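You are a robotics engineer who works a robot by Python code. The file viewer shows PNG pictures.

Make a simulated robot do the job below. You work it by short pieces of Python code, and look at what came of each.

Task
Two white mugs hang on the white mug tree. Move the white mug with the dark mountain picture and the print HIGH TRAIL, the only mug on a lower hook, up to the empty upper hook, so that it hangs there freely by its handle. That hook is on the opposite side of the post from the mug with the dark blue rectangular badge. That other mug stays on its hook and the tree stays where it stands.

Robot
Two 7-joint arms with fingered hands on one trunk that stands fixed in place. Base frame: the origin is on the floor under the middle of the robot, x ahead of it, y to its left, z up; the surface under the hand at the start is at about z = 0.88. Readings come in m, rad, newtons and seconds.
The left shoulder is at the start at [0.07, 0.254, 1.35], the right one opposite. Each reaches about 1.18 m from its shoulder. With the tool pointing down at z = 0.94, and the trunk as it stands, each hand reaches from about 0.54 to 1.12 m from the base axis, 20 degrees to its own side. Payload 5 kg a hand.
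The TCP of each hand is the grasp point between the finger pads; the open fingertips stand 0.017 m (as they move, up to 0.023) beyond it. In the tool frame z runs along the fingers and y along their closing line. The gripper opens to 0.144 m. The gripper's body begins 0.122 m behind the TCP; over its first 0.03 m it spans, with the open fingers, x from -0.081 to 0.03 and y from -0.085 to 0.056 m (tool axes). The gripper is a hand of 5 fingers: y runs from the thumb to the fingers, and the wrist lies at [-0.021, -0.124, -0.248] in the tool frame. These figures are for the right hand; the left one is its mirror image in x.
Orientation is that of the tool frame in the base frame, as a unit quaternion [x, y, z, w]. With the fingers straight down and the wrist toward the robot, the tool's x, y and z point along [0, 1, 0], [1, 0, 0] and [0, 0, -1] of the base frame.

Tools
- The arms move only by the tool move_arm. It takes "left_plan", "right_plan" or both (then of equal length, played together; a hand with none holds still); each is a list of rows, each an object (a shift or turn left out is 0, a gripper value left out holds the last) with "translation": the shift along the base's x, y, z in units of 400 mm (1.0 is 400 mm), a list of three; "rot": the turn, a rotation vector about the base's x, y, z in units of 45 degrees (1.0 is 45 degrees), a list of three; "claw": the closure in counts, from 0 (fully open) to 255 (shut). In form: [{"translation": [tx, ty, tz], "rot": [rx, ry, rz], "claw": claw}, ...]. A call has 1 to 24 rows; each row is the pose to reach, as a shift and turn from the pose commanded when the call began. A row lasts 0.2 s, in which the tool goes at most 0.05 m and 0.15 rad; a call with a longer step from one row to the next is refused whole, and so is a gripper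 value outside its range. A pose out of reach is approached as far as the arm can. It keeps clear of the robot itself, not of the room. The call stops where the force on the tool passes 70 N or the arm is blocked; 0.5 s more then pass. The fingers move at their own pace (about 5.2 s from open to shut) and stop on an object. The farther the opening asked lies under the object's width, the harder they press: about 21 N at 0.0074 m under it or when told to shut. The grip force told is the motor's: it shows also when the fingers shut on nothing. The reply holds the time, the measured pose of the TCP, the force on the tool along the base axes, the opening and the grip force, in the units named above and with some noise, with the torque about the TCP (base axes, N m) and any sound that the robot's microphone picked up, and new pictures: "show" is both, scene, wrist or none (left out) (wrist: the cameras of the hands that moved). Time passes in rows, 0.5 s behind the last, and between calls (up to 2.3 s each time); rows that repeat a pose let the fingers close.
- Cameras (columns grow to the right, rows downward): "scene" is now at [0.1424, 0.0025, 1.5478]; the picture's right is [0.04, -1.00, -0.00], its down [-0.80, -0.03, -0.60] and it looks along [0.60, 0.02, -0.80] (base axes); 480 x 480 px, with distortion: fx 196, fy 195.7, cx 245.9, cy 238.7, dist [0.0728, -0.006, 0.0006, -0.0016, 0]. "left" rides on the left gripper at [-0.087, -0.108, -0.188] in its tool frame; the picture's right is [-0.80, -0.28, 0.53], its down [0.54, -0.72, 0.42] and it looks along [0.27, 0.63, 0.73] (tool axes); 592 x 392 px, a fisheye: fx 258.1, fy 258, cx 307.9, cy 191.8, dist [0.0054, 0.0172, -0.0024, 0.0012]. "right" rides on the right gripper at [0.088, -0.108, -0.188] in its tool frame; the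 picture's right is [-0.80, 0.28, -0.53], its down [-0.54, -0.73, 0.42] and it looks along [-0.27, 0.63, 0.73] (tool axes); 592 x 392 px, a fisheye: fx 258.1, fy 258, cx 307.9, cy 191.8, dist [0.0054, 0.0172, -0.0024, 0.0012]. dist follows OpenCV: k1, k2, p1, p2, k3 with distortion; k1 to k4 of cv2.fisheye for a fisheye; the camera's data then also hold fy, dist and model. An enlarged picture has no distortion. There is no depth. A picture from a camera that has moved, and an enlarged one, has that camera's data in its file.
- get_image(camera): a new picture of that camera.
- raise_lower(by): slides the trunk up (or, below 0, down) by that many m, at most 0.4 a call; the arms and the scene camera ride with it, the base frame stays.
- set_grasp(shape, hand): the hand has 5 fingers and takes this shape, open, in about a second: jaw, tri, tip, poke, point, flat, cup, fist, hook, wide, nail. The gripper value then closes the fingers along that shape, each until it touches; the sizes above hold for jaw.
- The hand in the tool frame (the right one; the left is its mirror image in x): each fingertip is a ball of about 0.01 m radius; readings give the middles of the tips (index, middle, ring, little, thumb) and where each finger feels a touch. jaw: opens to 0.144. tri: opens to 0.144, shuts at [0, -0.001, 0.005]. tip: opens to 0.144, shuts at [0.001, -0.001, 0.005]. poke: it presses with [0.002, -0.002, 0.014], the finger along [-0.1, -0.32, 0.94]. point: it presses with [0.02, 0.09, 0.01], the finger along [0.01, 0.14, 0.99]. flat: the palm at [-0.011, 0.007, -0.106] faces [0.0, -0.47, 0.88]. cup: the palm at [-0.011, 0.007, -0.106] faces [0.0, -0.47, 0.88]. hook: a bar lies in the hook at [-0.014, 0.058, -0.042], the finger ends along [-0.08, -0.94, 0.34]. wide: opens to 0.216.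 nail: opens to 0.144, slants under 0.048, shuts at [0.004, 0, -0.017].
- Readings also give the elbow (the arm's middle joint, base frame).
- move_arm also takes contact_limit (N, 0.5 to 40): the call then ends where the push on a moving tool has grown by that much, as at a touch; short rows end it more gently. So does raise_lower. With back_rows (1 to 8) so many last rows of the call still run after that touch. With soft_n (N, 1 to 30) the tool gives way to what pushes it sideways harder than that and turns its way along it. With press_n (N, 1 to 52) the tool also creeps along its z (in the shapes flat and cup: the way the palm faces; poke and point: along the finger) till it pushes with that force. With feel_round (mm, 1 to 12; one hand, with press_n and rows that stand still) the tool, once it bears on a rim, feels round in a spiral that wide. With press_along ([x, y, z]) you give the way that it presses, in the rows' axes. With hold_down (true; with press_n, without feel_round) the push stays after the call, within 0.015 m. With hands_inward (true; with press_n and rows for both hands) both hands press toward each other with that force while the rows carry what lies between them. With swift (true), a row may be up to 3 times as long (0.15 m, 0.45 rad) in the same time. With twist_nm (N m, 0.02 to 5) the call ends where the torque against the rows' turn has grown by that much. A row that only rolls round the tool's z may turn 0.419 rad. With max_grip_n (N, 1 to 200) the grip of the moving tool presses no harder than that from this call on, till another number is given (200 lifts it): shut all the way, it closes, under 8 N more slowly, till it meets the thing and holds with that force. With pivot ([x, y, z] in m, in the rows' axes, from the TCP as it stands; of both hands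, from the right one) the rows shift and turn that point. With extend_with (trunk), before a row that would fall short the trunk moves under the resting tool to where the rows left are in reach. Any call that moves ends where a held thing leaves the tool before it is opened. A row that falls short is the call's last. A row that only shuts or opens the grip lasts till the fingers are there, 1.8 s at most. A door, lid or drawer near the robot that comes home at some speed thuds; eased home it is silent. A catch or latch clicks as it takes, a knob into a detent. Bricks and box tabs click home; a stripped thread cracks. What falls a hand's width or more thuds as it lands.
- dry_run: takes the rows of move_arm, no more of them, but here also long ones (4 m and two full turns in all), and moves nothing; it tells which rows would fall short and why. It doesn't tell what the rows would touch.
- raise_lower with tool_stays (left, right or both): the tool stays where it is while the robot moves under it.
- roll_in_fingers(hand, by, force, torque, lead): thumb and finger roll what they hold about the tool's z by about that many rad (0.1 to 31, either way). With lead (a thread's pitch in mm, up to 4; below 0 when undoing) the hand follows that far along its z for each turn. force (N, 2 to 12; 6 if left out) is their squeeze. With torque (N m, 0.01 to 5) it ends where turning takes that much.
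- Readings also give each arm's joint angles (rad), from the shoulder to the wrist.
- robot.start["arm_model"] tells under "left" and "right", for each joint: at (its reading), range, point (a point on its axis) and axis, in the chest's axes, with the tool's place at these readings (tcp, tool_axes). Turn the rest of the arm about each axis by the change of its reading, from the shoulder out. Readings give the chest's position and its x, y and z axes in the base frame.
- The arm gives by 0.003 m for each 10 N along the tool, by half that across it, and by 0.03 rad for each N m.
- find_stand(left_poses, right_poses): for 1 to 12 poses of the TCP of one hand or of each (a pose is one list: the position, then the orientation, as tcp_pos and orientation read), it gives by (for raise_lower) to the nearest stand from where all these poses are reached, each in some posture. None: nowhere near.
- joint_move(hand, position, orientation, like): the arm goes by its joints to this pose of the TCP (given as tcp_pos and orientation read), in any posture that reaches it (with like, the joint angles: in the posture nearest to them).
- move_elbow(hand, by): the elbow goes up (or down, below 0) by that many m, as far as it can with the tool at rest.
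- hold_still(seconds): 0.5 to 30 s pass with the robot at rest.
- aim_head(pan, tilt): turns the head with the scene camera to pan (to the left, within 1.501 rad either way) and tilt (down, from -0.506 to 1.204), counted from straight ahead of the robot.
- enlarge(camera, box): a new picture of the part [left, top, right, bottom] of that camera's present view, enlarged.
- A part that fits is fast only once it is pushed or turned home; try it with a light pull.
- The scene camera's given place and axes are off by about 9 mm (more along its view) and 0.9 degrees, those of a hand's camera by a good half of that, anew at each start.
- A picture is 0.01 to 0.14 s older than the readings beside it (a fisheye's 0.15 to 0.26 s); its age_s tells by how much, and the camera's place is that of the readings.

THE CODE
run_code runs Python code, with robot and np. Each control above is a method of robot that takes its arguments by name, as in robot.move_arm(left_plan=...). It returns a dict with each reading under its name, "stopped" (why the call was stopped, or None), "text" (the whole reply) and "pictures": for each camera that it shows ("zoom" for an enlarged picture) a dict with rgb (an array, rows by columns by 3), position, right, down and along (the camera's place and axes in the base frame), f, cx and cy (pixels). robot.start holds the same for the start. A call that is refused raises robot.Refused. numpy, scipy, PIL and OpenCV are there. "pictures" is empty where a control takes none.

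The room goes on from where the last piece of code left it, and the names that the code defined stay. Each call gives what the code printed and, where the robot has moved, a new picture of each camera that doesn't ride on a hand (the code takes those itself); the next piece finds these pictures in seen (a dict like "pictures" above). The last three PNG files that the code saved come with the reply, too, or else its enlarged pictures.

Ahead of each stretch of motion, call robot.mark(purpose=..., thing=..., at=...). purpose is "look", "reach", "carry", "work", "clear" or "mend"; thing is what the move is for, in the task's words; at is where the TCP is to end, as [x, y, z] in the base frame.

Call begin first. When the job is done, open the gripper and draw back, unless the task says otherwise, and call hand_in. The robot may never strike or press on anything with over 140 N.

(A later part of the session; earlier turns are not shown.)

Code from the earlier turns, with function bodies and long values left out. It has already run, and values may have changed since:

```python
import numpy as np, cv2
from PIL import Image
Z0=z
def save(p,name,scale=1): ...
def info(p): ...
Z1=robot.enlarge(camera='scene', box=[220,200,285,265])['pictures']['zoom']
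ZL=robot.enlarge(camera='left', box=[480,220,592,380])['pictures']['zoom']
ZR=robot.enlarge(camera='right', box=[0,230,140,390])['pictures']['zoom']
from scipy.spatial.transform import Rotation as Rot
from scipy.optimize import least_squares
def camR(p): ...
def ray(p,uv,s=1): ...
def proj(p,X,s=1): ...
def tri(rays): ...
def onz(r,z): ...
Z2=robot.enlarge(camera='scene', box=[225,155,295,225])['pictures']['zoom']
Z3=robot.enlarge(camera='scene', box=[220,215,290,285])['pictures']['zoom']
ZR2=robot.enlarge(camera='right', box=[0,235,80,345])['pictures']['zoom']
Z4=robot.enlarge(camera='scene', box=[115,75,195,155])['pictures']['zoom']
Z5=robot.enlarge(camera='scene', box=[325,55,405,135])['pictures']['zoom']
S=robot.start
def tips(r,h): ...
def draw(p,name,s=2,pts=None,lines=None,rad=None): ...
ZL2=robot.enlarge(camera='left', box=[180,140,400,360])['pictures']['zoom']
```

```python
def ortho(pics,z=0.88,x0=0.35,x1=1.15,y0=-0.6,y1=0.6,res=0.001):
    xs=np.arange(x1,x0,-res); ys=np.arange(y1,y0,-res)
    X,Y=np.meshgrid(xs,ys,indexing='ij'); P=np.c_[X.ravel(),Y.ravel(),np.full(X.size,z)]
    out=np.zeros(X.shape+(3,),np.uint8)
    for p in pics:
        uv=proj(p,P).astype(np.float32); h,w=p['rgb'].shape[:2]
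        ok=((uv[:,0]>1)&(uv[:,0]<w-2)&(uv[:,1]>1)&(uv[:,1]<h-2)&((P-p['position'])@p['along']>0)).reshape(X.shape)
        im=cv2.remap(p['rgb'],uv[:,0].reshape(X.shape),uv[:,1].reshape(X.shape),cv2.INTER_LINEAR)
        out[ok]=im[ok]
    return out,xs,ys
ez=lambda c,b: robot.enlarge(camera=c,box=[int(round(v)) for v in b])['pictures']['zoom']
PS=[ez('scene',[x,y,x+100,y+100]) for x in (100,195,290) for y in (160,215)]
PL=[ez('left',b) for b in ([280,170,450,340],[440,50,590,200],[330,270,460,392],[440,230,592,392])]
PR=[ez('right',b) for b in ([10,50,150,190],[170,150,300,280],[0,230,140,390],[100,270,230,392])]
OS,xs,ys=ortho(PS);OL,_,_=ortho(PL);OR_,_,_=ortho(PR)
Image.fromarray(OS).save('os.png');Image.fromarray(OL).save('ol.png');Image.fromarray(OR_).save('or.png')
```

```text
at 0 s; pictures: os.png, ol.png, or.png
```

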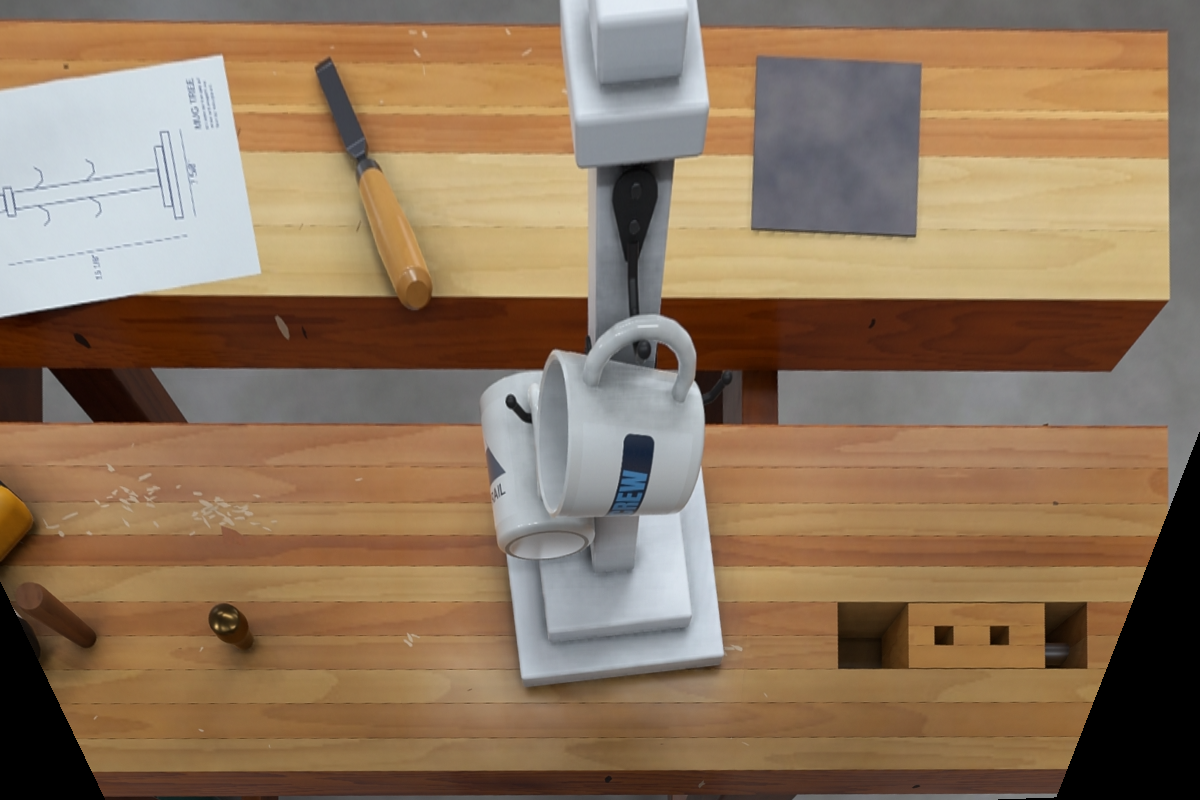

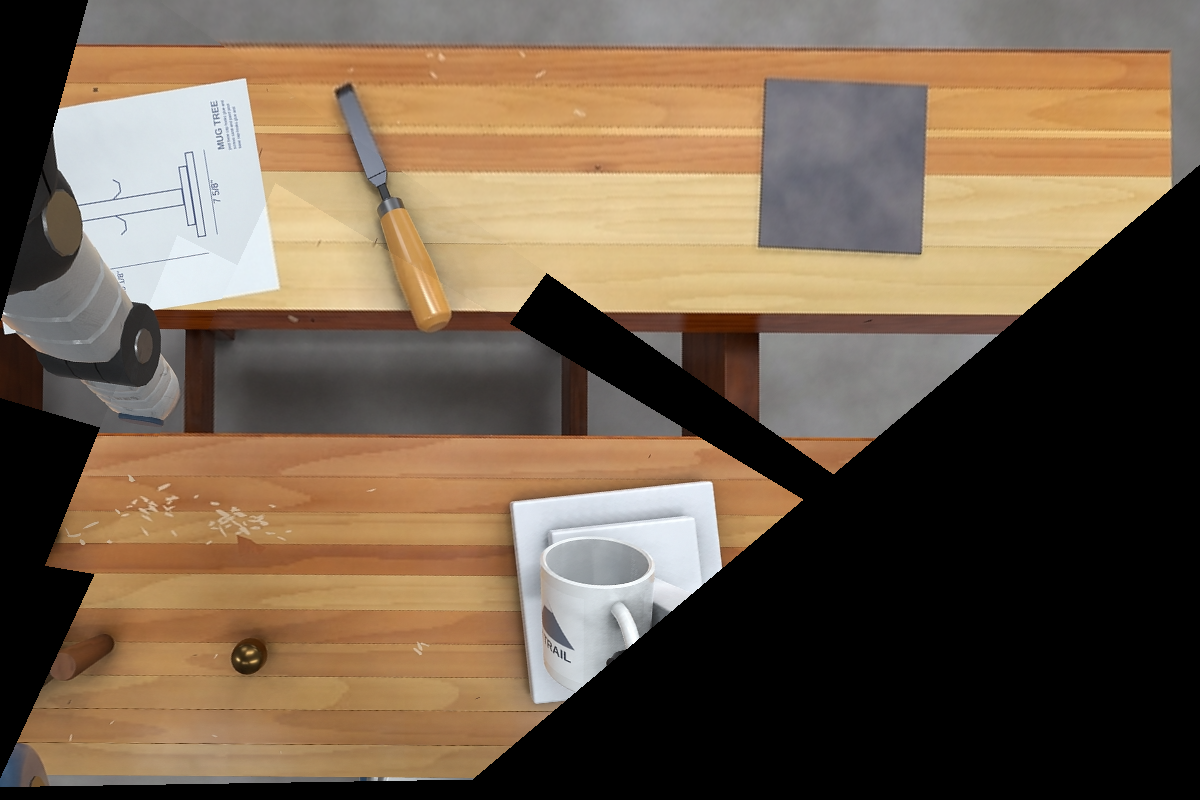

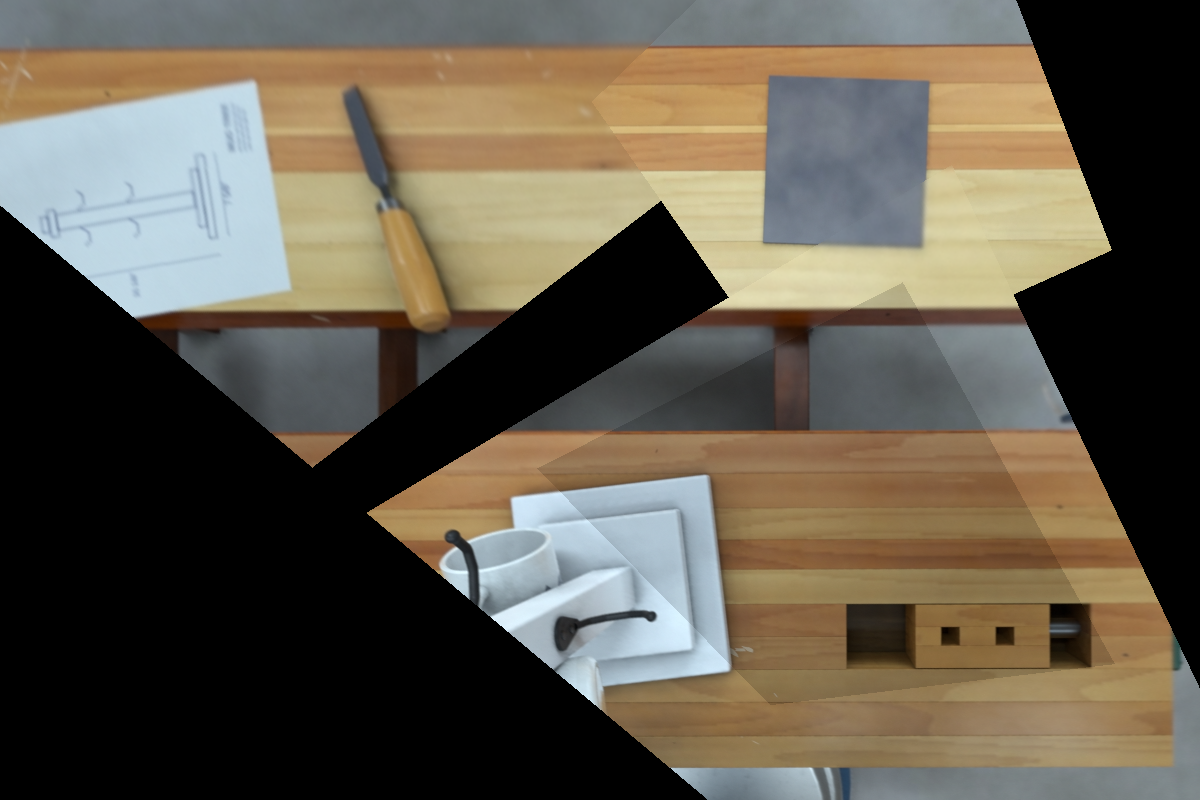

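```python
def oray(p,uv):
    X=np.array([1.15-uv[1]*0.001,0.6-uv[0]*0.001,0.88]); d=X-p['position']; return d/np.linalg.norm(d)
# observation: (camname, pic, dir in world(nominal), key, sigma_rad)
obs=[]
def add(cam,p,s,items,sig=0.0015):
    for k,uv in items.items(): obs.append((cam,p,ray(p,uv,s)[1],k,sig))
tab={'A':dict(S=(222,55),L=(246,78.5),R=(255,80)),'B':dict(S=(260.5,273),L=(280,289),R=(291,290)),
's1':dict(S=(757,56),L=(766,79),R=(769,76)),'s2':dict(S=(921,64),L=(928,86),R=(929,81)),'s3':dict(S=(916,236),L=(921,253),R=(922,247)),'s4':dict(S=(752,229),L=(759,246),R=(764,242)),
'c1':dict(S=(410,640),L=(421,648)),'c2':dict(S=(359,479),L=(371,490)),'c3':dict(S=(526,52),L=(541,74),R=(547,74)),
'v1':dict(S=(838,602),R=(847,604)),'v2':dict(S=(838,668),R=(847,668)),'v3':dict(S=(1087,603),R=(1091,604)),'v4':dict(S=(1087,668),R=(1091,667)),
'k1':dict(S=(1055,503),R=(1060,507)),'k2':dict(S=(205,731),L=(215,736)),'k3':dict(S=(63,733),L=(71,737)),'k4':dict(S=(765,694),R=(775,696))}
pp=dict(S=Z1,L=ZL,R=ZR)
for k,v in tab.items():
    for c,uv in v.items(): obs.append((c,pp[c],oray(pp[c],uv),'T'+k,0.0012))
add('S',Z3,2,{'b1t_NL':(121,832),'b1t_NR':(860,778),'b1b_NL':(123,864),'b1b_NR':(854,811),'b2t_NL':(227,688),'b2t_NR':(737,652),'b2b_NL':(229,722),'b2b_NR':(733,686),'pb_NL':(398,517),'pb_NR':(531,510)})
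add('S',Z2,2,{'ct_FL':(284,180),'ct_FR':(600,166),'ct_NL':(313,376),'ct_NR':(653,360),'cb_NL':(312,456),'cb_NR':(642,440),'tt_FL':(352,107),'tt_FR':(560,97),'tt_NL':(373,226),'tt_NR':(592,214),'tipN':(490,797),'tipL':(93,898),'tipR':(737,863)})
add('R',ZR2,2,{'b1t_FL':(372,67),'b1t_FR':(750,162),'b1t_NR':(465,575),'b2t_FR':(657,199),'b2t_NR':(428,496),'pb_FR':(472,273),'tipR':(411,389),'tipF':(151,88)})
add('L',ZL,1.5,{'b1t_FL':(411,196),'b1t_FR':(676,60),'b1t_NL':(820,590),'b2t_FL':(503,217),'b2t_FR':(711,117)},0.002)
add('S',Z4,2,{'FL0':(679,461),'FL1':(592,462),'FL2':(503,437),'FL4':(465,755)},0.003)
add('S',Z5,2,{'FR0':(267,434),'FR1':(366,441),'FR2':(471,416),'FR4':(530,720)},0.003)
add('L',ZL2,2,{'FL0':(640,208),'FL1':(567,258),'FL2':(486,294),'FL4':(835,945)},0.006)
fixed={}
for i in range(5): fixed['FL%d'%i]=tips(S,'left')[i]; fixed['FR%d'%i]=tips(S,'right')[i]
T0=dict(cx=.567,cy=-.02,yaw=.1,zt=.88,a1=.097,z1=.893,a2=.068,z2=.91,ap=.018,ac=.03,zcb=1.22,zct=1.24,at=.018,ztt=1.26,rt=.08,zl=1.08,zu=1.18)
free0={'T'+k:np.array([1.15-list(v.values())[-1][1]*.001,0.6-list(v.values())[-1][0]*.001]) for k,v in tab.items()}
def tw(T,p):
    p=np.asarray(p,float); c,s=np.cos(T['yaw']),np.sin(T['yaw'])
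    return p@np.array([[c,s,0],[-s,c,0],[0,0,1]])+[T['cx'],T['cy'],0]
def point(k,T,F):
    if k in fixed: return fixed[k]
    if k in F: return np.r_[F[k],T['zt']] if len(F[k])==2 else F[k]
    if k.startswith('tip'):
        r=T['rt']; return tw(T,{'N':[-r,0,T['zu']],'F':[r,0,T['zu']],'L':[0,r,T['zl']],'R':[0,-r,T['zl']]}[k[3]])
    n,c=k.split('_'); a,z={'b1t':('a1','z1'),'b1b':('a1','zt'),'b2t':('a2','z2'),'b2b':('a2','z1'),'pb':('ap','z2'),'ct':('ac','zct'),'cb':('ac','zcb'),'tt':('at','ztt')}[n]
    return tw(T,[T[a]*(1 if c[0]=='F' else -1),T[a]*(1 if c[1]=='L' else -1),T[z]])
def unpack(x):
    C={c:x[6*i:6*i+6] for i,c in enumerate('SLR')}; i=18
    T=dict(zip(T0,x[i:i+len(T0)])); i+=len(T0); F={}
    for k,v in free0.items(): F[k]=x[i:i+len(v)]; i+=len(v)
    return C,T,F
def resid(x,det=False):
    C,T,F=unpack(x); r=[]; dR={c:Rot.from_rotvec(C[c][3:]).as_matrix() for c in C}
    for (c,p,d,k,sig),R in zip(obs,obsR):
        o=p['position']+R@C[c][:3]; dw=R@dR[c]@R.T@d
        v=point(k,T,F)-o; e=(v/np.linalg.norm(v)-dw)
        r+=list(e/sig)
        if det and np.linalg.norm(e)/sig>1.5: print(c,k,round(np.linalg.norm(e)*np.linalg.norm(v)*1000,1),'mm')
    for c,sp,sr in (('S',.006,.011),('L',.0035,.006),('R',.0035,.006)): r+=list(C[c][:3]/sp)+list(C[c][3:]/sr)
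    r.append((T['zt']-.88)/.006)
    return np.array(r)
def solve():
    global C,T,F,obsR,sol
    obsR=[camR(o[1]) for o in obs]
    x0=np.r_[np.zeros(18),list(T0.values()),np.concatenate(list(free0.values()))]
    sol=least_squares(resid,x0,loss='soft_l1',f_scale=2); C,T,F=unpack(sol.x); resid(sol.x,True)
    sd=np.sqrt(np.diag(np.linalg.inv(sol.jac.T@sol.jac)))
    print(C); print({k:(round(float(v),4),round(float(s),4)) for (k,v),s in zip(T.items(),sd[18:])})
solve()
def cor(p,c):
    q=dict(p); R=camR(p); q['position']=p['position']+R@C[c][:3]; R2=R@Rot.from_rotvec(C[c][3:]).as_matrix()
    q['right'],q['down'],q['along']=R2.T; return q
```

```text
S Tc1 1.5 mm
S Tk3 2.9 mm
L Tk3 1.4 mm
R b2t_FR 1.6 mm
L b1t_FR 2.3 mm
L b1t_NL 2.7 mm
{'S': array([ 0.003 ,  0.0036,  0.0096, -0.0039,  0.0111, -0.0014]), 'L': array([ 0.0037,  0.0003,  0.0005,  0.0021, -0.005 , -0.01  ]), 'R': array([ 0.0024, -0.0005, -0.0081,  0.002 ,  0.0028,  0.0023])}
{'cx': (0.5668, 0.0015), 'cy': (-0.022, 0.0013), 'yaw': (0.1146, 0.0037), 'zt': (0.8787, 0.0026), 'a1': (0.0973, 0.0005), 'z1': (0.8981, 0.0027), 'a2': (0.0673, 0.0004), 'z2': (0.9162, 0.0027), 'ap': (0.0178, 0.0005), 'ac': (0.0298, 0.0003), 'zcb': (1.226, 0.0017), 'zct': (1.243, 0.0015), 'at': (0.0186, 0.0003), 'ztt': (1.2647, 0.0015), 'rt': (0.0737, 0.0005), 'zl': (1.0794, 0.0021), 'zu': (1.1817, 0.0019)}
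at 0 s; pictures: none, as the robot has not moved
```

```python
def axis(az,el): return np.array([np.cos(el)*np.cos(az),np.cos(el)*np.sin(az),np.sin(el)])
def circ(c,a,r,n=120):
    u=np.cross(a,[0,0,1.]);u/=np.linalg.norm(u);v=np.cross(u,a);t=np.linspace(0,2*np.pi,n+1)
    return c+r*(np.outer(np.cos(t),u)+np.outer(np.sin(t),v))
def dcurve(r,P):
    o,d=r; Q=P-o; Q=Q-np.outer(Q@d,d); A=Q[:-1];D=Q[1:]-A
    t=np.clip(-(A*D).sum(1)/((D*D).sum(1)+1e-16),0,1); return np.linalg.norm(A+t[:,None]*D,axis=1).min()
def dline(r,c,a):
    o,d=r;n=np.cross(d,a);return abs((c-o)@n)/np.linalg.norm(n)
cZ1,cZ2,cZ3,cZL,cZR2=cor(Z1,'S'),cor(Z2,'S'),cor(Z3,'S'),cor(ZL,'L'),cor(ZR2,'R')
rim=[ray(cZL,u,1.5) for u in [(517,248),(560,207),(640,193),(720,207),(750,240),(715,277),(630,293),(550,283)]]+[ray(cZR2,u,2) for u in [(25,140),(100,112),(200,108),(320,123),(375,155),(330,181),(230,185),(80,171)]]+[ray(cZ1,u,2) for u in [(80,293),(130,260),(200,241),(270,237)]]
foot=[ray(cZ1,u,2) for u in [(112,696),(260,650),(412,683),(260,733),(170,662),(360,658),(160,723),(360,718)]]
sil=[ray(cZ1,u,2) for u in [(75,330),(80,480),(85,640),(434,640)]]+[ray(cZL,u,1.5) for u in [(560,307),(650,400),(800,277),(850,320)]]+[ray(cZR2,u,2) for u in [(340,203),(312,238)]]
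def rm(x):
    B=x[:3];a=axis(x[3],x[4]);R,H,rf=x[5:]
    return np.array([dcurve(r,circ(B+a*H,a,R)) for r in rim]+[dcurve(r,circ(B,a,rf)) for r in foot]+[dline(r,B,a)-R for r in sil])*1000
sm=least_squares(rm,[.52,.035,1.0,.1,.35,.04,.095,.034]);print(sm.x,np.degrees(sm.x[3:5]),sm.fun.round(1))
MB=sm.x[:3];Ma=axis(*sm.x[3:5]);MR,MH,Mrf=sm.x[5:]
def wt(P): # world -> tree frame
    c,s=np.cos(T['yaw']),np.sin(T['yaw']); return (np.asarray(P)-[T['cx'],T['cy'],0])@np.array([[c,s,0],[-s,c,0],[0,0,1]]).T
print('tree frame bottom',wt(MB),'rim',wt(MB+Ma*MH))
def onplane(r,c,n): o,d=r; return o+d*((c-o)@n)/(d@n)
ex=tw(T,[1,0,0])-tw(T,[0,0,0]);ey=tw(T,[0,1,0])-tw(T,[0,0,0]);c0=tw(T,[0,0,0])
print('right hook');print(np.array([wt(onplane(ray(cZR2,u,2),c0,ex)) for u in [(215,367),(260,366),(300,367),(340,371),(375,375),(398,381),(411,389)]]))
print('far hook');print(np.array([wt(onplane(ray(cZR2,u,2),c0,ey)) for u in [(0,240),(50,208),(100,174),(130,145),(150,120),(152,105),(151,88)]]))
print('right hook S');print(np.array([wt(onplane(ray(cZ1,u,2),c0,ex)) for u in [(797,319),(818,314),(835,300),(852,284),(867,269)]]))
print('left hook S');print(np.array([wt(onplane(ray(cZ1,u,2),c0,ex)) for u in [(238,350),(218,346),(203,335),(190,322),(175,306)]]))
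# upper mug
rim2=[ray(cZ1,u,2) for u in [(325,191),(290,230),(262,320),(250,430),(255,540),(290,611),(330,570),(358,460),(367,340),(355,235)]]
sil2=[ray(cZ1,u,2) for u in [(380,199),(560,228),(690,252),(350,611),(500,612),(680,613)]]
def rm2(x):
    Cc=x[:3];a=axis(x[3],x[4])
    return np.array([dcurve(r,circ(Cc,a,MR)) for r in rim2]+[dline(r,Cc,a)-MR for r in sil2])*1000
s2=least_squares(rm2,[.5,.02,1.13,1.7,.3]);print(s2.x,np.degrees(s2.x[3:]),s2.fun.round(1))
Ua=axis(*s2.x[3:]);UB=s2.x[:3]-Ua*MH;print(wt(UB),wt(s2.x[:3]))
ls=[circ(MB,Ma,Mrf),circ(MB+Ma*.006,Ma,MR),circ(MB+Ma*MH,Ma,MR),circ(UB+Ua*MH,Ua,MR),circ(UB+Ua*.006,Ua,MR)]
draw(cZ1,'a.png',2,lines=ls);draw(cZL,'b.png',1.5,lines=ls[:3])
```

```text
[0.5256 0.0345 0.9836 0.101  0.3304 0.041  0.095  0.0348] [ 5.7841 18.929 ] [ 0.5  0.1  0.3  0.1  0.1  0.3  0.1  0.7  0.4  0.8  0.3  0.1  0.3  1.6
  0.1  0.8  0.4  1.1  1.6  1.7  0.4  0.1  0.5  0.3  0.3  0.5  0.8  0.4
 -1.1 -1.1 -1.   0.1  1.2  0.9 -2.1 -2.3  0.8  1.2]
tree frame bottom [-0.0345  0.0608  0.9836] rim [0.0554 0.0596 1.0144]
right hook
[[ 0.     -0.0223  1.0802]
 [-0.     -0.0289  1.0715]
 [-0.     -0.0366  1.0658]
 [-0.     -0.0467  1.0641]
 [-0.     -0.0562  1.0633]
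 [-0.     -0.0647  1.0677]
 [ 0.     -0.0722  1.0767]]
far hook
[[ 0.0356 -0.      1.1693]
 [ 0.0431  0.      1.1667]
 [ 0.0518 -0.      1.1647]
 [ 0.0595 -0.      1.1667]
 [ 0.0661 -0.      1.1701]
 [ 0.0697 -0.      1.1751]
 [ 0.0736  0.      1.1815]]
right hook S
[[-0.     -0.0609  1.0643]
 [ 0.     -0.0654  1.0656]
 [ 0.     -0.0686  1.0699]
 [ 0.     -0.0716  1.0747]
 [ 0.     -0.0743  1.0793]]
left hook S
[[ 0.      0.0616  1.0647]
 [ 0.      0.0659  1.0664]
 [-0.      0.069   1.0702]
 [-0.      0.0716  1.0746]
 [ 0.      0.0745  1.0799]]
[0.5272 0.023  1.0866 1.7507 0.2867] [100.306   16.4256] [ 1.8  0.1  0.2  0.4  0.2  1.8  0.4  0.4  0.4  0.2  1.3 -0.6 -2.7  1.1
 -0.6 -2.7]
[-0.0283 -0.0417  1.0597] [-0.0342  0.0492  1.0866]
at 0 s; pictures: a.png, b.png
```

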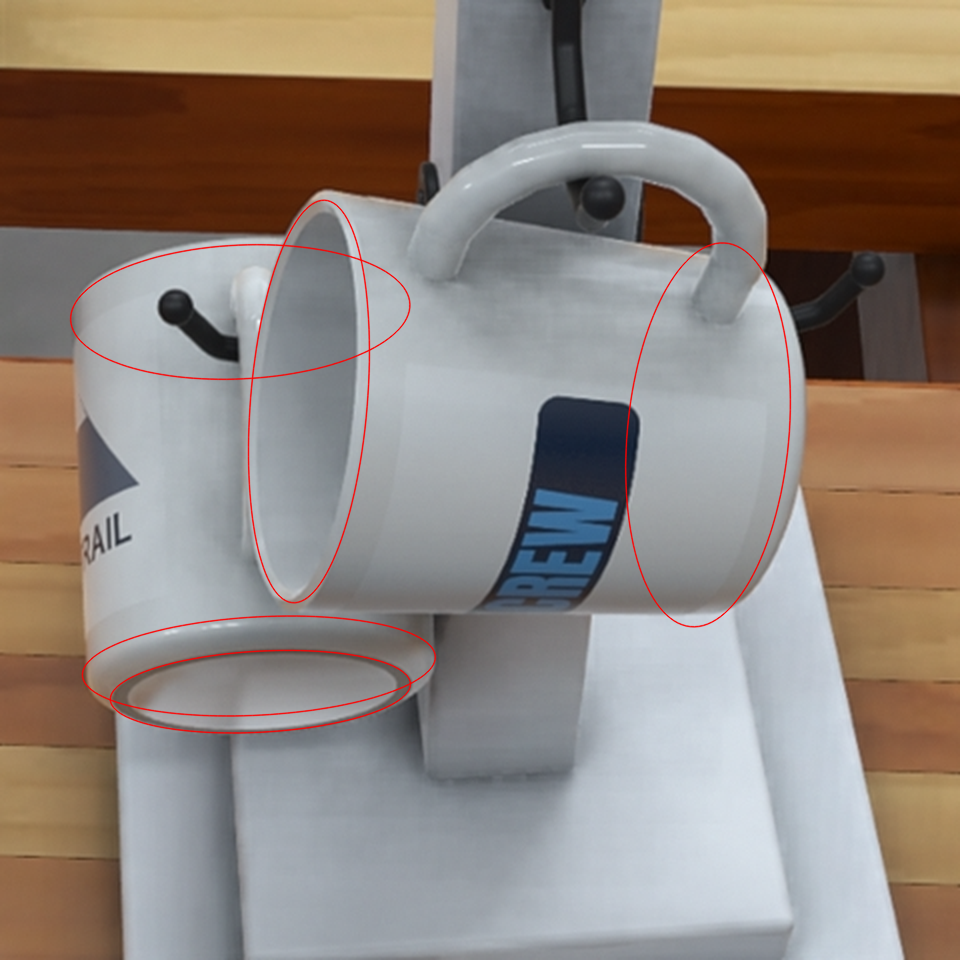

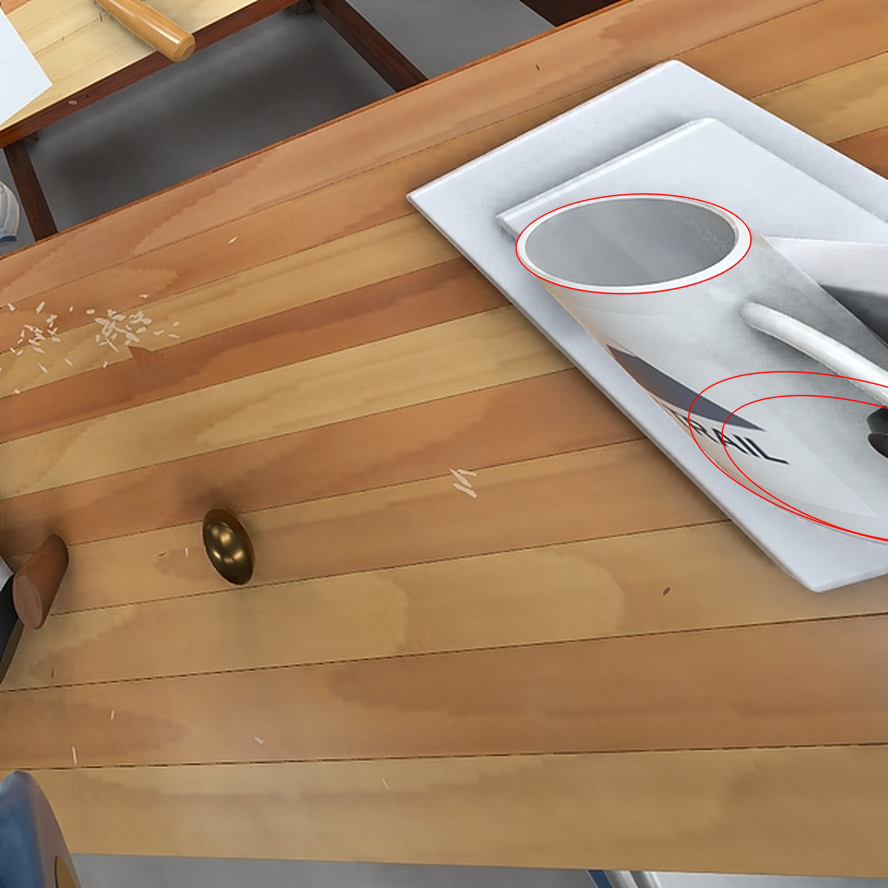

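```python
Mw=np.cross([0,0,1.],Ma);Mw/=np.linalg.norm(Mw);Mu=np.cross(Ma,Mw)
def grasp_pose(gam,xc=0.011,zc=0.024,s=None):
    s=MH/2 if s is None else s
    z=-(np.cos(gam)*Mu+np.sin(gam)*Mw);y=Ma;x=np.cross(y,z);R=np.c_[x,y,z]
    return MB+Ma*s-x*xc-z*zc,R
def pose(r,h='left'): return np.array(r[h+'_tcp_pos']),Rot.from_quat(r[h+'_orientation']).as_matrix()
cmd=pose(S)
def rows(ps,claw=None,base=None):
    p0,R0=base or cmd; out=[]
    for i,(p,R) in enumerate(ps):
        d=dict(translation=[float(v) for v in (p-p0)/0.4],rot=[float(v) for v in Rot.from_matrix(R@R0.T).as_rotvec()/(np.pi/4)])
        if claw is not None: d['claw']=int(claw[i] if np.ndim(claw) else claw)
        out.append(d)
    return out
def lerp(A,B,t):
    return A[0]+(B[0]-A[0])*t, Rot.from_rotvec(Rot.from_matrix(B[1]@A[1].T).as_rotvec()*t).as_matrix()@A[1]
def about(P,c,rv,shift=0):
    Q=Rot.from_rotvec(rv).as_matrix(); return c+Q@(P[0]-c)+shift,Q@P[1]
def toplace(P,t=1): return about(P,tw(T,[0,0,0]),[0,0,-np.pi/2*t],np.array([0,0,(T['zu']-T['zl'])*t]))
G=grasp_pose(np.radians(50));PG=(G[0]-0.09*G[1][:,2],G[1])
hk=tw(T,[0,0.054,1.0665])
OFF=about(G,hk,ex*np.radians(20),ey*0.06+np.array([0,0,0.035]))
print(G,PG[0],OFF[0],toplace(G)[0])
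path=[lerp(cmd,PG,t) for t in (.25,.5,.75,1)]+[G,OFF]+[toplace(OFF,t) for t in (.2,.4,.6,.8,1)]+[toplace(G),toplace(PG)]
d=robot.dry_run(left_plan=rows(path));print(d)
print(robot.find_stand(left_poses=[list(p)+list(Rot.from_matrix(R).as_quat()) for p,R in path[3:]])['text'])
```

```text
(array([0.5615, 0.0495, 1.0215]), array([[ 0.1825,  0.9411,  0.2847],
       [ 0.6646,  0.0953, -0.7411],
       [-0.7246,  0.3244, -0.608 ]])) [0.5359 0.1162 1.0763] [0.553  0.1233 1.0653] [ 0.6383 -0.0166  1.1238]
{'stopped': None, 'text': 'left hand would fall short: row 4, 6 (row 4: joint 4 at its end (1 is at the shoulder); short by 0.042 m and 0.122 rad; another posture of the arm reaches the last pose; with extend_with the robot looks for a place from which the rows are in reach)\nleft fingertips at the last pose, as now bent (base frame): [[0.702, -0.068, 1.21], [0.718, -0.073, 1.192], [0.738, -0.077, 1.179], [0.773, -0.07, 1.179], [0.694, 0.086, 1.151]]', 'left hand would fall short': 'row 4, 6 (row 4: joint 4 at its end (1 is at the shoulder); short by 0.042 m and 0.122 rad; another posture of the arm reaches the last pose; with extend_with the robot looks for a place from which the rows are in reach)', 'left fingertips at the last pose, as now bent (base frame)': [[0.702, -0.068, 1.21], [0.718, -0.073, 1.192], [0.738, -0.077, 1.179], [0.773, -0.07, 1.179], [0.694, 0.086, 1.151]], 'pictures': {}}
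by: 0.1
at 0 s; pictures: scene
```

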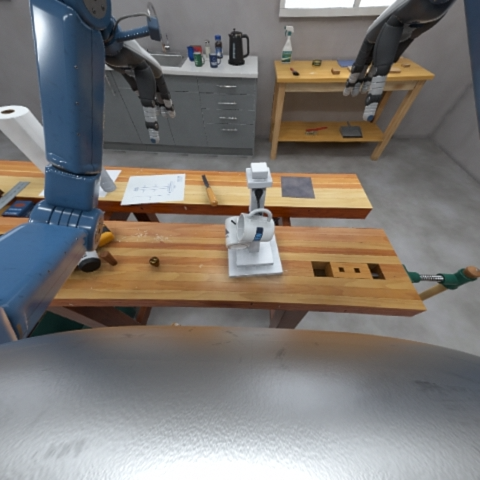

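```python
AM=robot.start['arm_model']['left']
q_at=np.array(AM['at']);qr=np.array(AM['range']);Pj=np.array(AM['point']);Aj=np.array(AM['axis']);Aj/=np.linalg.norm(Aj,axis=1)[:,None]
ch=np.array(S['chest position']);chR=np.array(S['chest axes']).T
def fk(q,dz=0):
    R=chR.copy();t=ch+[0,0,dz];pts=[];axs=[]
    for i in range(7):
        pts.append(R@Pj[i]+t);axs.append(R@Aj[i])
        Q=Rot.from_rotvec(Aj[i]*(q[i]-q_at[i])).as_matrix()
        t=t+R@(Pj[i]-Q@Pj[i]);R=R@Q
    return R@np.array(AM['tcp'])+t,R@np.array(AM['tool_axes']).T,np.array(pts),np.array(axs)
print(fk(np.array(S['left_joint angles']))[:3])
def ik(P,q,dz,k=0.05,it=40):
    q=q.copy();mid=qr.mean(1);hw=(qr[:,1]-qr[:,0])/2
    for n in range(it):
        p,R,pts,axs=fk(q,dz)
        e=np.r_[P[0]-p,0.3*Rot.from_matrix(P[1]@R.T).as_rotvec()]
        J=np.r_[np.cross(axs,p-pts).T,0.3*axs.T]
        Ji=J.T@np.linalg.inv(J@J.T+1e-4*np.eye(6))
        dq=Ji@e
        if n<it-8: dq+=(np.eye(7)-Ji@J)@(-k*((q-mid)/hw)**5)
        q=np.clip(q+np.clip(dq,-.1,.1),qr[:,0]+.03,qr[:,1]-.03)
    return q,np.linalg.norm(e),pts
np.set_printoptions(precision=3,suppress=True,linewidth=160)
for dz in (0.1,0.18,0.26):
    print('dz',dz);q=np.array(S['left_joint angles']);c=(cmd[0]+[0,0,dz],cmd[1])
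    for P in [lerp(c,PG,t) for t in (.25,.5,.75,1)]+path[4:]:
        q,e,pts=ik(P,q,dz);print(q,round(e,3),'elb',pts[3],'wr',pts[5])
```

```text
(array([0.7799, 0.2712, 1.2557]), array([[-0.0015,  1.    ,  0.0042],
       [ 1.    ,  0.0014,  0.0019],
       [ 0.0019,  0.0042, -1.    ]]), array([[0.0694, 0.1714, 1.3497],
       [0.0694, 0.2534, 1.3497],
       [0.1779, 0.3104, 1.2811],
       [0.4525, 0.4339, 1.1473],
       [0.5387, 0.3963, 1.2545],
       [0.6545, 0.2918, 1.5034],
       [0.6879, 0.292 , 1.4596]]))
dz 0.1
[ 0.768  0.599 -0.314  2.081  0.749 -1.754  0.705] 0.0 elb [0.366 0.509 1.19 ] wr [0.58  0.306 1.508]
[ 0.44   0.698 -0.257  2.29   0.748 -1.43   0.869] 0.0 elb [0.255 0.547 1.134] wr [0.5   0.314 1.406]
[ 0.04   0.649 -0.159  2.402  0.641 -1.076  0.872] 0.0 elb [0.119 0.532 1.075] wr [0.424 0.313 1.292]
[-0.316  0.501 -0.118  2.384  0.659 -0.671  0.667] 0.0 elb [-0.026  0.475  1.047] wr [0.352 0.302 1.171]
[-0.246  0.362 -0.268  2.246  0.516 -0.628  0.629] 0.0 elb [-0.005  0.411  1.014] wr [0.378 0.236 1.117]
[-0.13   0.548 -0.253  2.435  0.376 -1.021  0.744] 0.0 elb [0.051 0.49  1.044] wr [0.374 0.265 1.225]
[ 0.173  0.816 -0.411  2.243  0.88  -0.832  0.55 ] 0.0 elb [0.158 0.585 1.129] wr [0.472 0.31  1.246]
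[ 0.525  0.869 -0.66   1.998  1.429 -0.8    0.095] 0.0 elb [0.253 0.597 1.188] wr [0.58  0.323 1.266]
[ 0.708  0.687 -0.683  1.725  1.713 -1.089 -0.29 ] 0.0 elb [0.334 0.533 1.182] wr [0.686 0.302 1.287]
[ 0.906  0.514 -0.778  1.434  1.875 -1.347 -0.553] 0.0 elb [0.415 0.462 1.21 ] wr [0.78  0.25  1.307]
[ 1.093  0.332 -0.909  1.129  1.997 -1.579 -0.787] 0.0 elb [0.48  0.38  1.261] wr [0.854 0.17  1.328]
[ 0.938  0.328 -0.891  1.147  2.128 -1.62  -0.625] 0.0 elb [0.447 0.379 1.2  ] wr [0.825 0.167 1.219]
[ 1.09   0.26  -0.872  0.89   2.149 -1.755 -0.672] 0.0 elb [0.487 0.348 1.257] wr [0.891 0.193 1.274]
dz 0.18
[ 0.724  0.594 -0.307  2.086  0.724 -1.728  0.692] 0.0 elb [0.355 0.507 1.257] wr [0.58  0.306 1.568]
[ 0.349  0.666 -0.241  2.275  0.692 -1.373  0.819] 0.0 elb [0.229 0.536 1.191] wr [0.5   0.314 1.446]
[-0.066  0.57  -0.146  2.333  0.609 -0.979  0.745] 0.0 elb [0.078 0.502 1.131] wr [0.424 0.313 1.312]
[-0.373  0.434 -0.133  2.234  0.782 -0.538  0.419] 0.0 elb [-0.054  0.446  1.12 ] wr [0.352 0.302 1.171]
[-0.291  0.315 -0.264  2.084  0.665 -0.482  0.392] 0.0 elb [-0.027  0.39   1.091] wr [0.378 0.236 1.117]
[-0.257  0.392 -0.192  2.305  0.396 -0.878  0.501] 0.0 elb [-0.008  0.426  1.1  ] wr [0.374 0.265 1.225]
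[ 0.029  0.674 -0.341  2.136  0.883 -0.794  0.32 ] 0.0 elb [0.113 0.536 1.158] wr [0.472 0.31  1.246]
[ 0.354  0.748 -0.549  1.908  1.387 -0.83  -0.077] 0.0 elb [0.221 0.558 1.206] wr [0.58  0.323 1.266]
[ 0.58   0.611 -0.616  1.645  1.649 -1.106 -0.418] 0.0 elb [0.31  0.505 1.215] wr [0.686 0.302 1.287]
[ 0.805  0.466 -0.739  1.358  1.806 -1.351 -0.667] 0.0 elb [0.396 0.443 1.251] wr [0.78  0.25  1.307]
[ 1.01   0.297 -0.893  1.05   1.927 -1.574 -0.898] 0.0 elb [0.467 0.364 1.306] wr [0.854 0.17  1.328]
[ 0.881  0.278 -0.89   1.013  2.062 -1.642 -0.762] 0.0 elb [0.436 0.356 1.255] wr [0.825 0.167 1.219]
[ 1.042  0.211 -0.881  0.752  2.085 -1.77  -0.817] 0.0 elb [0.481 0.325 1.315] wr [0.891 0.193 1.274]
dz 0.26
[ 0.68   0.587 -0.299  2.089  0.699 -1.702  0.677] 0.0 elb [0.344 0.504 1.323] wr [0.58  0.306 1.628]
[ 0.264  0.627 -0.224  2.251  0.642 -1.315  0.761] 0.0 elb [0.203 0.522 1.248] wr [0.5   0.314 1.486]
[-0.145  0.49  -0.133  2.247  0.608 -0.884  0.604] 0.0 elb [0.044 0.47  1.194] wr [0.424 0.313 1.332]
[-0.38   0.428 -0.188  2.062  0.958 -0.389  0.181] 0.0 elb [-0.057  0.442  1.199] wr [0.352 0.302 1.171]
[-0.283  0.321 -0.311  1.899  0.875 -0.322  0.154] 0.0 elb [-0.023  0.391  1.171] wr [0.378 0.236 1.117]
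[-0.323  0.273 -0.148  2.15   0.471 -0.74   0.267] 0.0 elb [-0.041  0.375  1.17 ] wr [0.374 0.265 1.225]
[-0.056  0.551 -0.298  2.     0.931 -0.741  0.081] 0.0 elb [0.08  0.49  1.204] wr [0.472 0.31  1.246]
[ 0.233  0.616 -0.456  1.788  1.368 -0.863 -0.274] 0.0 elb [0.19  0.511 1.237] wr [0.58  0.323 1.266]
[ 0.484  0.527 -0.557  1.532  1.599 -1.122 -0.566] 0.0 elb [0.288 0.473 1.257] wr [0.686 0.302 1.287]
[ 0.726  0.406 -0.701  1.244  1.744 -1.357 -0.799] 0.0 elb [0.381 0.418 1.299] wr [0.78  0.25  1.307]
[ 0.945  0.243 -0.869  0.921  1.853 -1.576 -1.032] 0.0 elb [0.456 0.34  1.358] wr [0.854 0.17  1.328]
[ 0.847  0.201 -0.878  0.812  1.987 -1.675 -0.927] 0.0 elb [0.432 0.321 1.319] wr [0.825 0.167 1.219]
[ 1.03   0.113 -0.869  0.493  1.991 -1.81  -1.016] 0.0 elb [0.482 0.28  1.388] wr [0.891 0.193 1.274]
at 0 s; pictures: none, as the robot has not moved
```

```python
robot.mark(purpose='reach',thing='white HIGH TRAIL mug',at=[float(v) for v in G[0]])
r=robot.raise_lower(by=0.18,tool_stays='left');print(r['text'])
r1=r
def zoom_at(cam,X,half):
    p=robot.get_image(camera=cam)['pictures'][cam]; u,v=proj(p,X)[0]; h,w=p['rgb'].shape[:2]
    return ez(cam,[max(0,u-half),max(0,v-half),min(w,u+half),min(h,v+half)]),p
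Z6,S1=zoom_at('scene',tw(T,[-0.02,0.0,1.02]),38);save(Z6,'a.png',2)
Z7,_=zoom_at('scene',tw(T,[-0.02,0.0,1.17]),38);save(Z7,'b.png',2)
ZR3,R1=zoom_at('right',tw(T,[0,0,1.08]),55);save(ZR3,'c.png',2)
```

```text
time: 3.4
left_tcp_pos: [0.7876, 0.2714, 1.2502]
left_orientation: [0.707, 0.708, -0.001, 0.0]
left_wrist_force: [0.4, 0.8, -0.2]
left_wrist_torque: [0.02, -0.04, 0.01]
left_finger_gap: 0.1434
left_grip_force: 0.0
left_shape: jaw
left_fingertips: [[-0.0094, 0.0806, 0.0047], [0.015, 0.082, 0.0055], [0.0392, 0.0828, 0.0], [0.0608, 0.08, -0.0266], [-0.0001, -0.0831, 0.0024]]
left_joint angles: [0.688, 0.456, -0.307, 1.883, 0.452, -1.756, 0.412]
left_elbow: [0.3643, 0.4471, 1.2236]
right_tcp_pos: [0.7828, -0.2866, 1.5004]
right_orientation: [0.706, 0.708, 0.0, -0.001]
right_wrist_force: [0.0, 0.2, -1.0]
right_wrist_torque: [-0.01, 0.0, 0.03]
right_finger_gap: 0.1437
right_grip_force: 0.0
right_shape: jaw
right_fingertips: [[0.0091, 0.0808, 0.0054], [-0.016, 0.0825, 0.0056], [-0.0395, 0.0821, -0.0001], [-0.0603, 0.0797, -0.0262], [-0.0004, -0.0832, 0.0027]]
right_joint angles: [1.257, 0.656, -0.569, 1.778, 0.888, -1.918, 0.614]
right_elbow: [0.4469, -0.5262, 1.4412]
trunk travel left (down, up): [-0.628, 0.312]
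chest position: [0.0102, -0.0003, 1.5288]
chest axes: [[1.0, 0.0, -0.0063], [0.0, 1.0, 0.0003], [0.0063, -0.0003, 1.0]]
head pan, tilt: [0.035, 0.916]
at 3 s; pictures: scene, a.png, b.png, c.png
```

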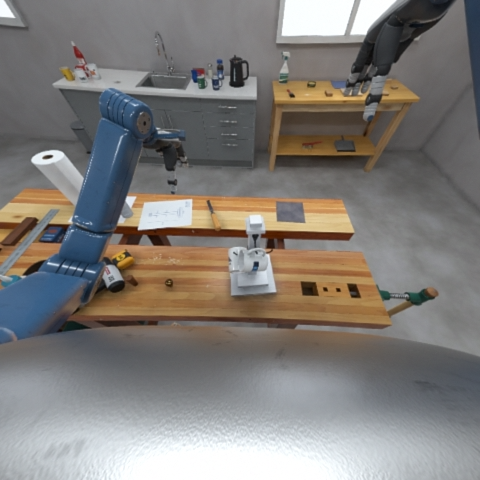

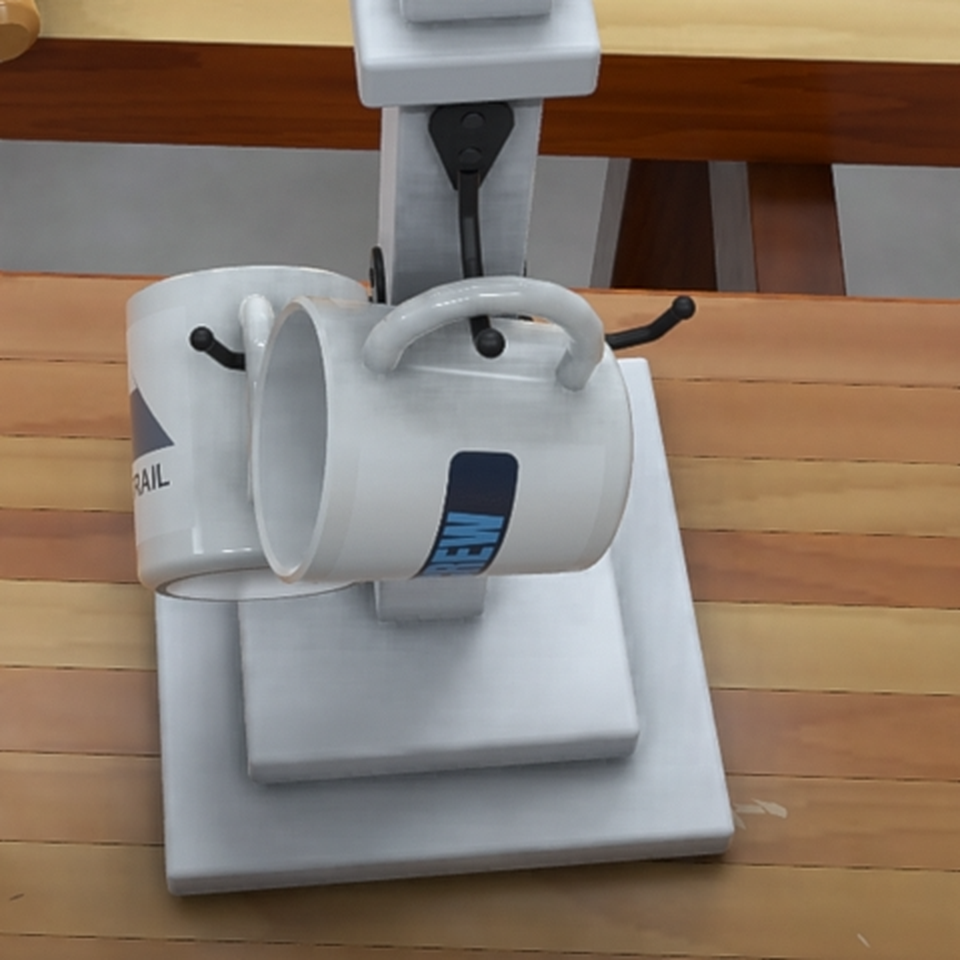

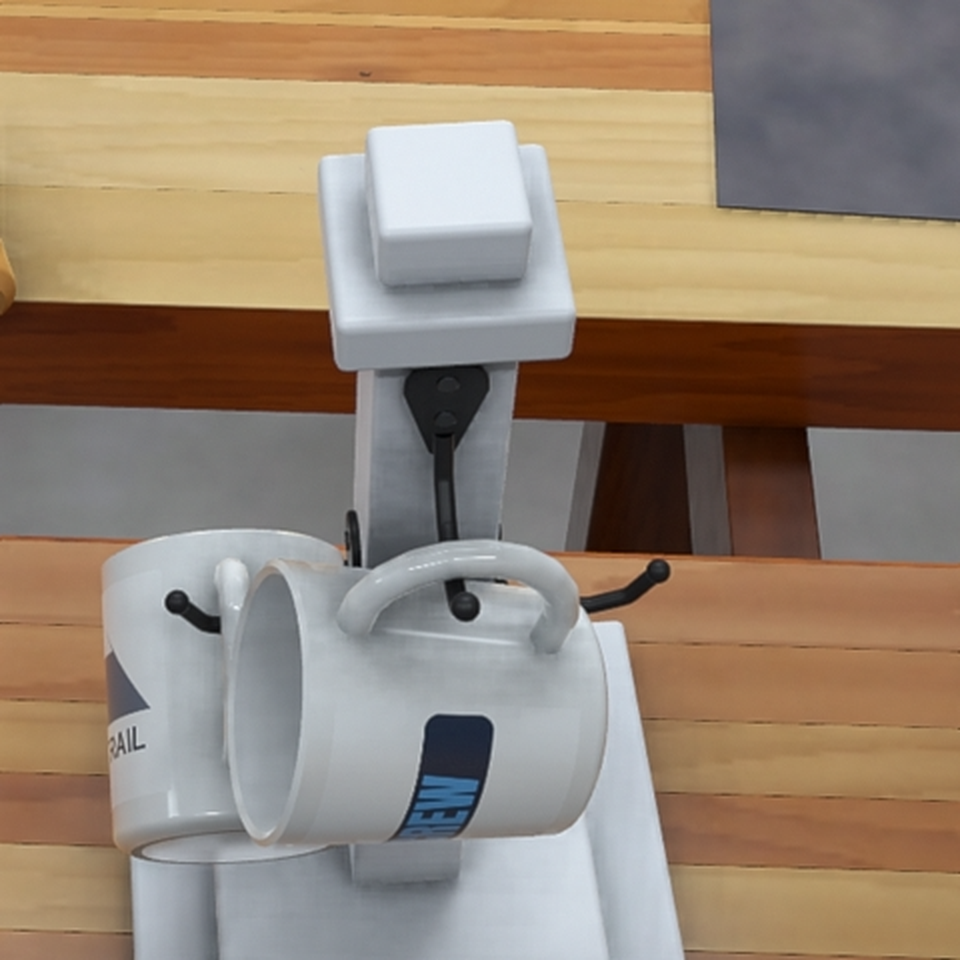

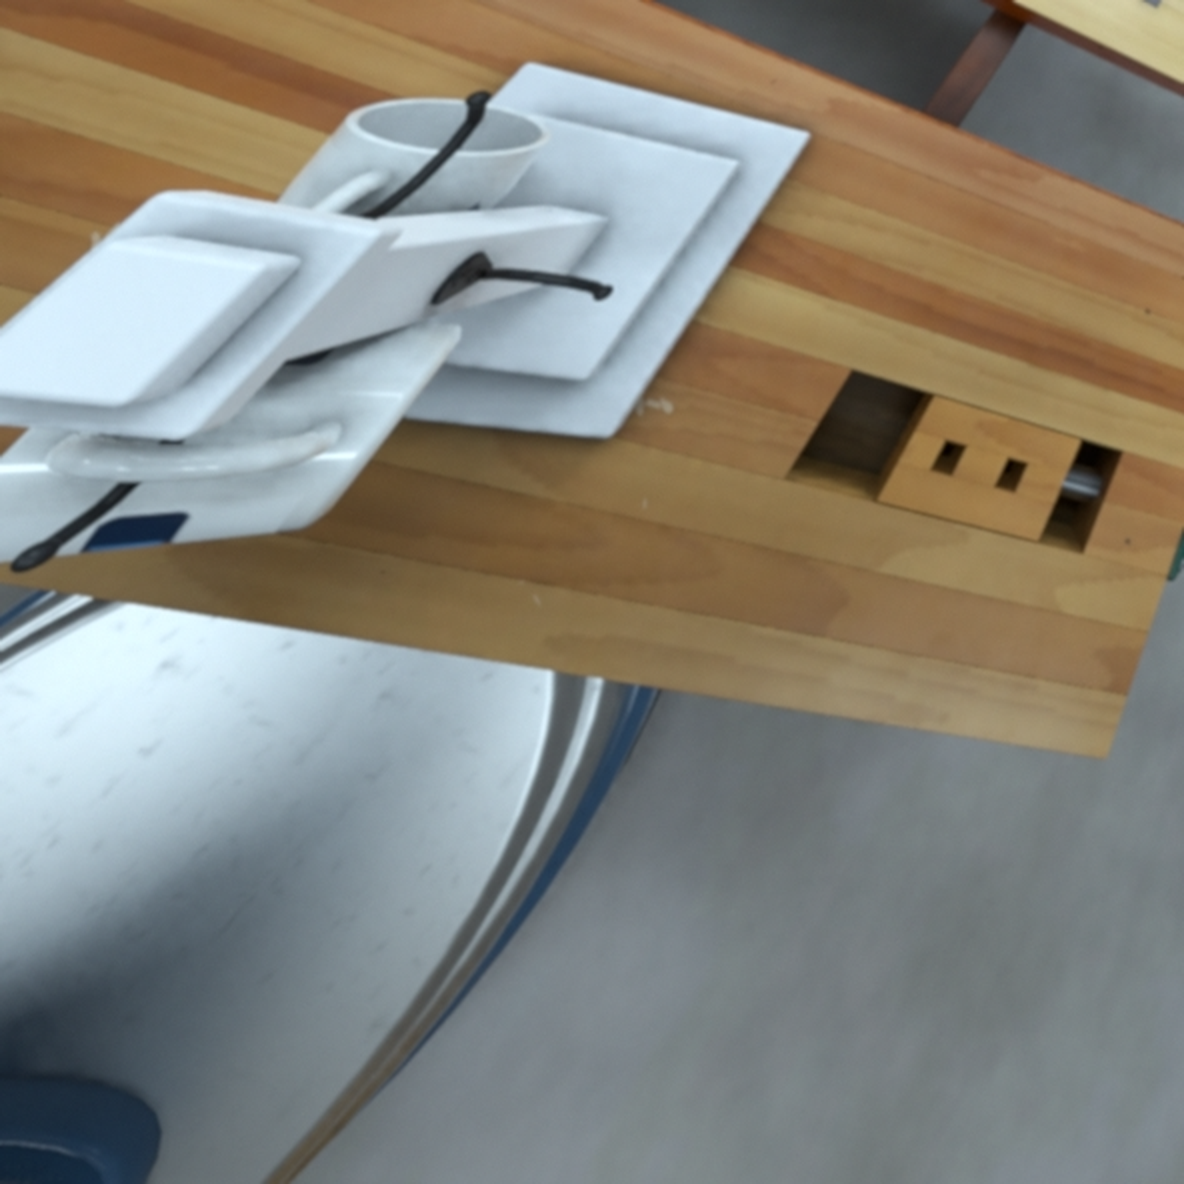

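```python
np.set_printoptions(precision=4,suppress=True,linewidth=160)
add('S',Z6,2,{'tipL':(202,339),'tipR':(684,307),'tipN':(490,343),'b1t_NL':(166,878),'b1t_NR':(735,833),'b1t_FR':(647,358),'b2t_NL':(248,766),'b2t_NR':(639,734),'pb_NL':(378,621),'pb_NR':(483,616)})
add('S',Z7,2,{'ct_FL':(318,156),'ct_FR':(544,144),'ct_NL':(335,326),'ct_NR':(577,312),'tt_FL':(366,128),'tt_FR':(514,120),'tt_NL':(378,231),'tt_NR':(533,223)})
add('R',ZR3,2,{'tipF':(479,99),'tipR':(602,292),'tipN':(34,557),'b1t_FL':(527,62),'b1t_FR':(811,131),'b1t_NR':(611,438),'b2t_FR':(739,160),'b2t_NR':(586,380),'pb_FR':(607,217)})
solve()
def smooth(n): t=np.arange(1,n+1)/n; return t*t*(3-2*t)
def go(ps,claw=None,**kw):
    global cmd,r
    r=robot.move_arm(left_plan=rows(ps,claw),**kw)
    cmd=ps[-1] if not r['stopped'] else pose(r)
    print('\n'.join(l for l in r['text'].split('\n') if not l.startswith(('right','chest a','head','trunk'))))
    P=pose(r);print('stopped',r['stopped'],'err',P[0]-ps[-1][0],Rot.from_matrix(P[1]@ps[-1][1].T).as_rotvec())
    return r
ps=[lerp(cmd,PG,t) for t in smooth(14)]
d=robot.dry_run(left_plan=rows(ps));print(d['text'])
if 'would fall short' not in d['text']:
    robot.mark(purpose='reach',thing='white HIGH TRAIL mug',at=[float(v) for v in PG[0]])
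    r2=go(ps)
    ZL3,L2=zoom_at('left',MB+Ma*.045+Mu*.02,75);save(L2,'a.png',2);save(ZL3,'b.png',2)
    ZL4,_=zoom_at('left',tw(T,[0,0,1.17]),110);save(ZL4,'c.png',2)
```

```text
S Tk3 3.6 mm
L Tk3 1.6 mm
R b2t_FR 1.8 mm
R tipR 1.2 mm
L b1t_NL 3.1 mm
{'S': array([ 0.0019,  0.0043,  0.0116, -0.0014,  0.0124, -0.001 ]), 'L': array([ 0.0038,  0.0006,  0.    ,  0.003 , -0.0041, -0.01  ]), 'R': array([ 0.0011, -0.0005, -0.0089,  0.0017,  0.0036,  0.0031])}
{'cx': (0.5664, 0.0014), 'cy': (-0.0213, 0.0012), 'yaw': (0.1139, 0.0034), 'zt': (0.8816, 0.0017), 'a1': (0.097, 0.0003), 'z1': (0.9001, 0.0019), 'a2': (0.0671, 0.0003), 'z2': (0.9187, 0.0019), 'ap': (0.0179, 0.0004), 'ac': (0.0296, 0.0002), 'zcb': (1.2263, 0.0015), 'zct': (1.2432, 0.0014), 'at': (0.0184, 0.0003), 'ztt': (1.2648, 0.0014), 'rt': (0.0737, 0.0004), 'zl': (1.0808, 0.0017), 'zu': (1.1828, 0.0016)}
every row is in reach
left fingertips at the last pose, as now bent (base frame): [[0.611, 0.114, 1.108], [0.617, 0.13, 1.089], [0.621, 0.149, 1.077], [0.614, 0.184, 1.076], [0.458, 0.105, 1.049]]
time: 7.3
left_tcp_pos: [0.5359, 0.1146, 1.078]
left_orientation: [0.651, 0.618, -0.168, 0.407]
left_wrist_force: [-0.6, 0.7, -0.7]
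left_wrist_torque: [0.0, -0.01, 0.0]
left_finger_gap: 0.1435
left_grip_force: 0.0
left_shape: jaw
left_fingertips: [[-0.0094, 0.0806, 0.0047], [0.015, 0.082, 0.0055], [0.0392, 0.0828, 0.0], [0.0608, 0.08, -0.0266], [-0.0001, -0.0831, 0.0024]]
left_joint angles: [-0.398, 0.298, -0.051, 2.248, 0.857, -0.642, 0.248]
left_elbow: [-0.0713, 0.3887, 1.1052]
left joints allow a turn about the tool's z of: [0.349, -0.524]
chest position: [0.007, -0.0021, 1.5306]
stopped None err [ 0.     -0.0016  0.0017] [0.0045 0.0026 0.0018]
at 7 s; pictures: scene, a.png, b.png, c.png
```

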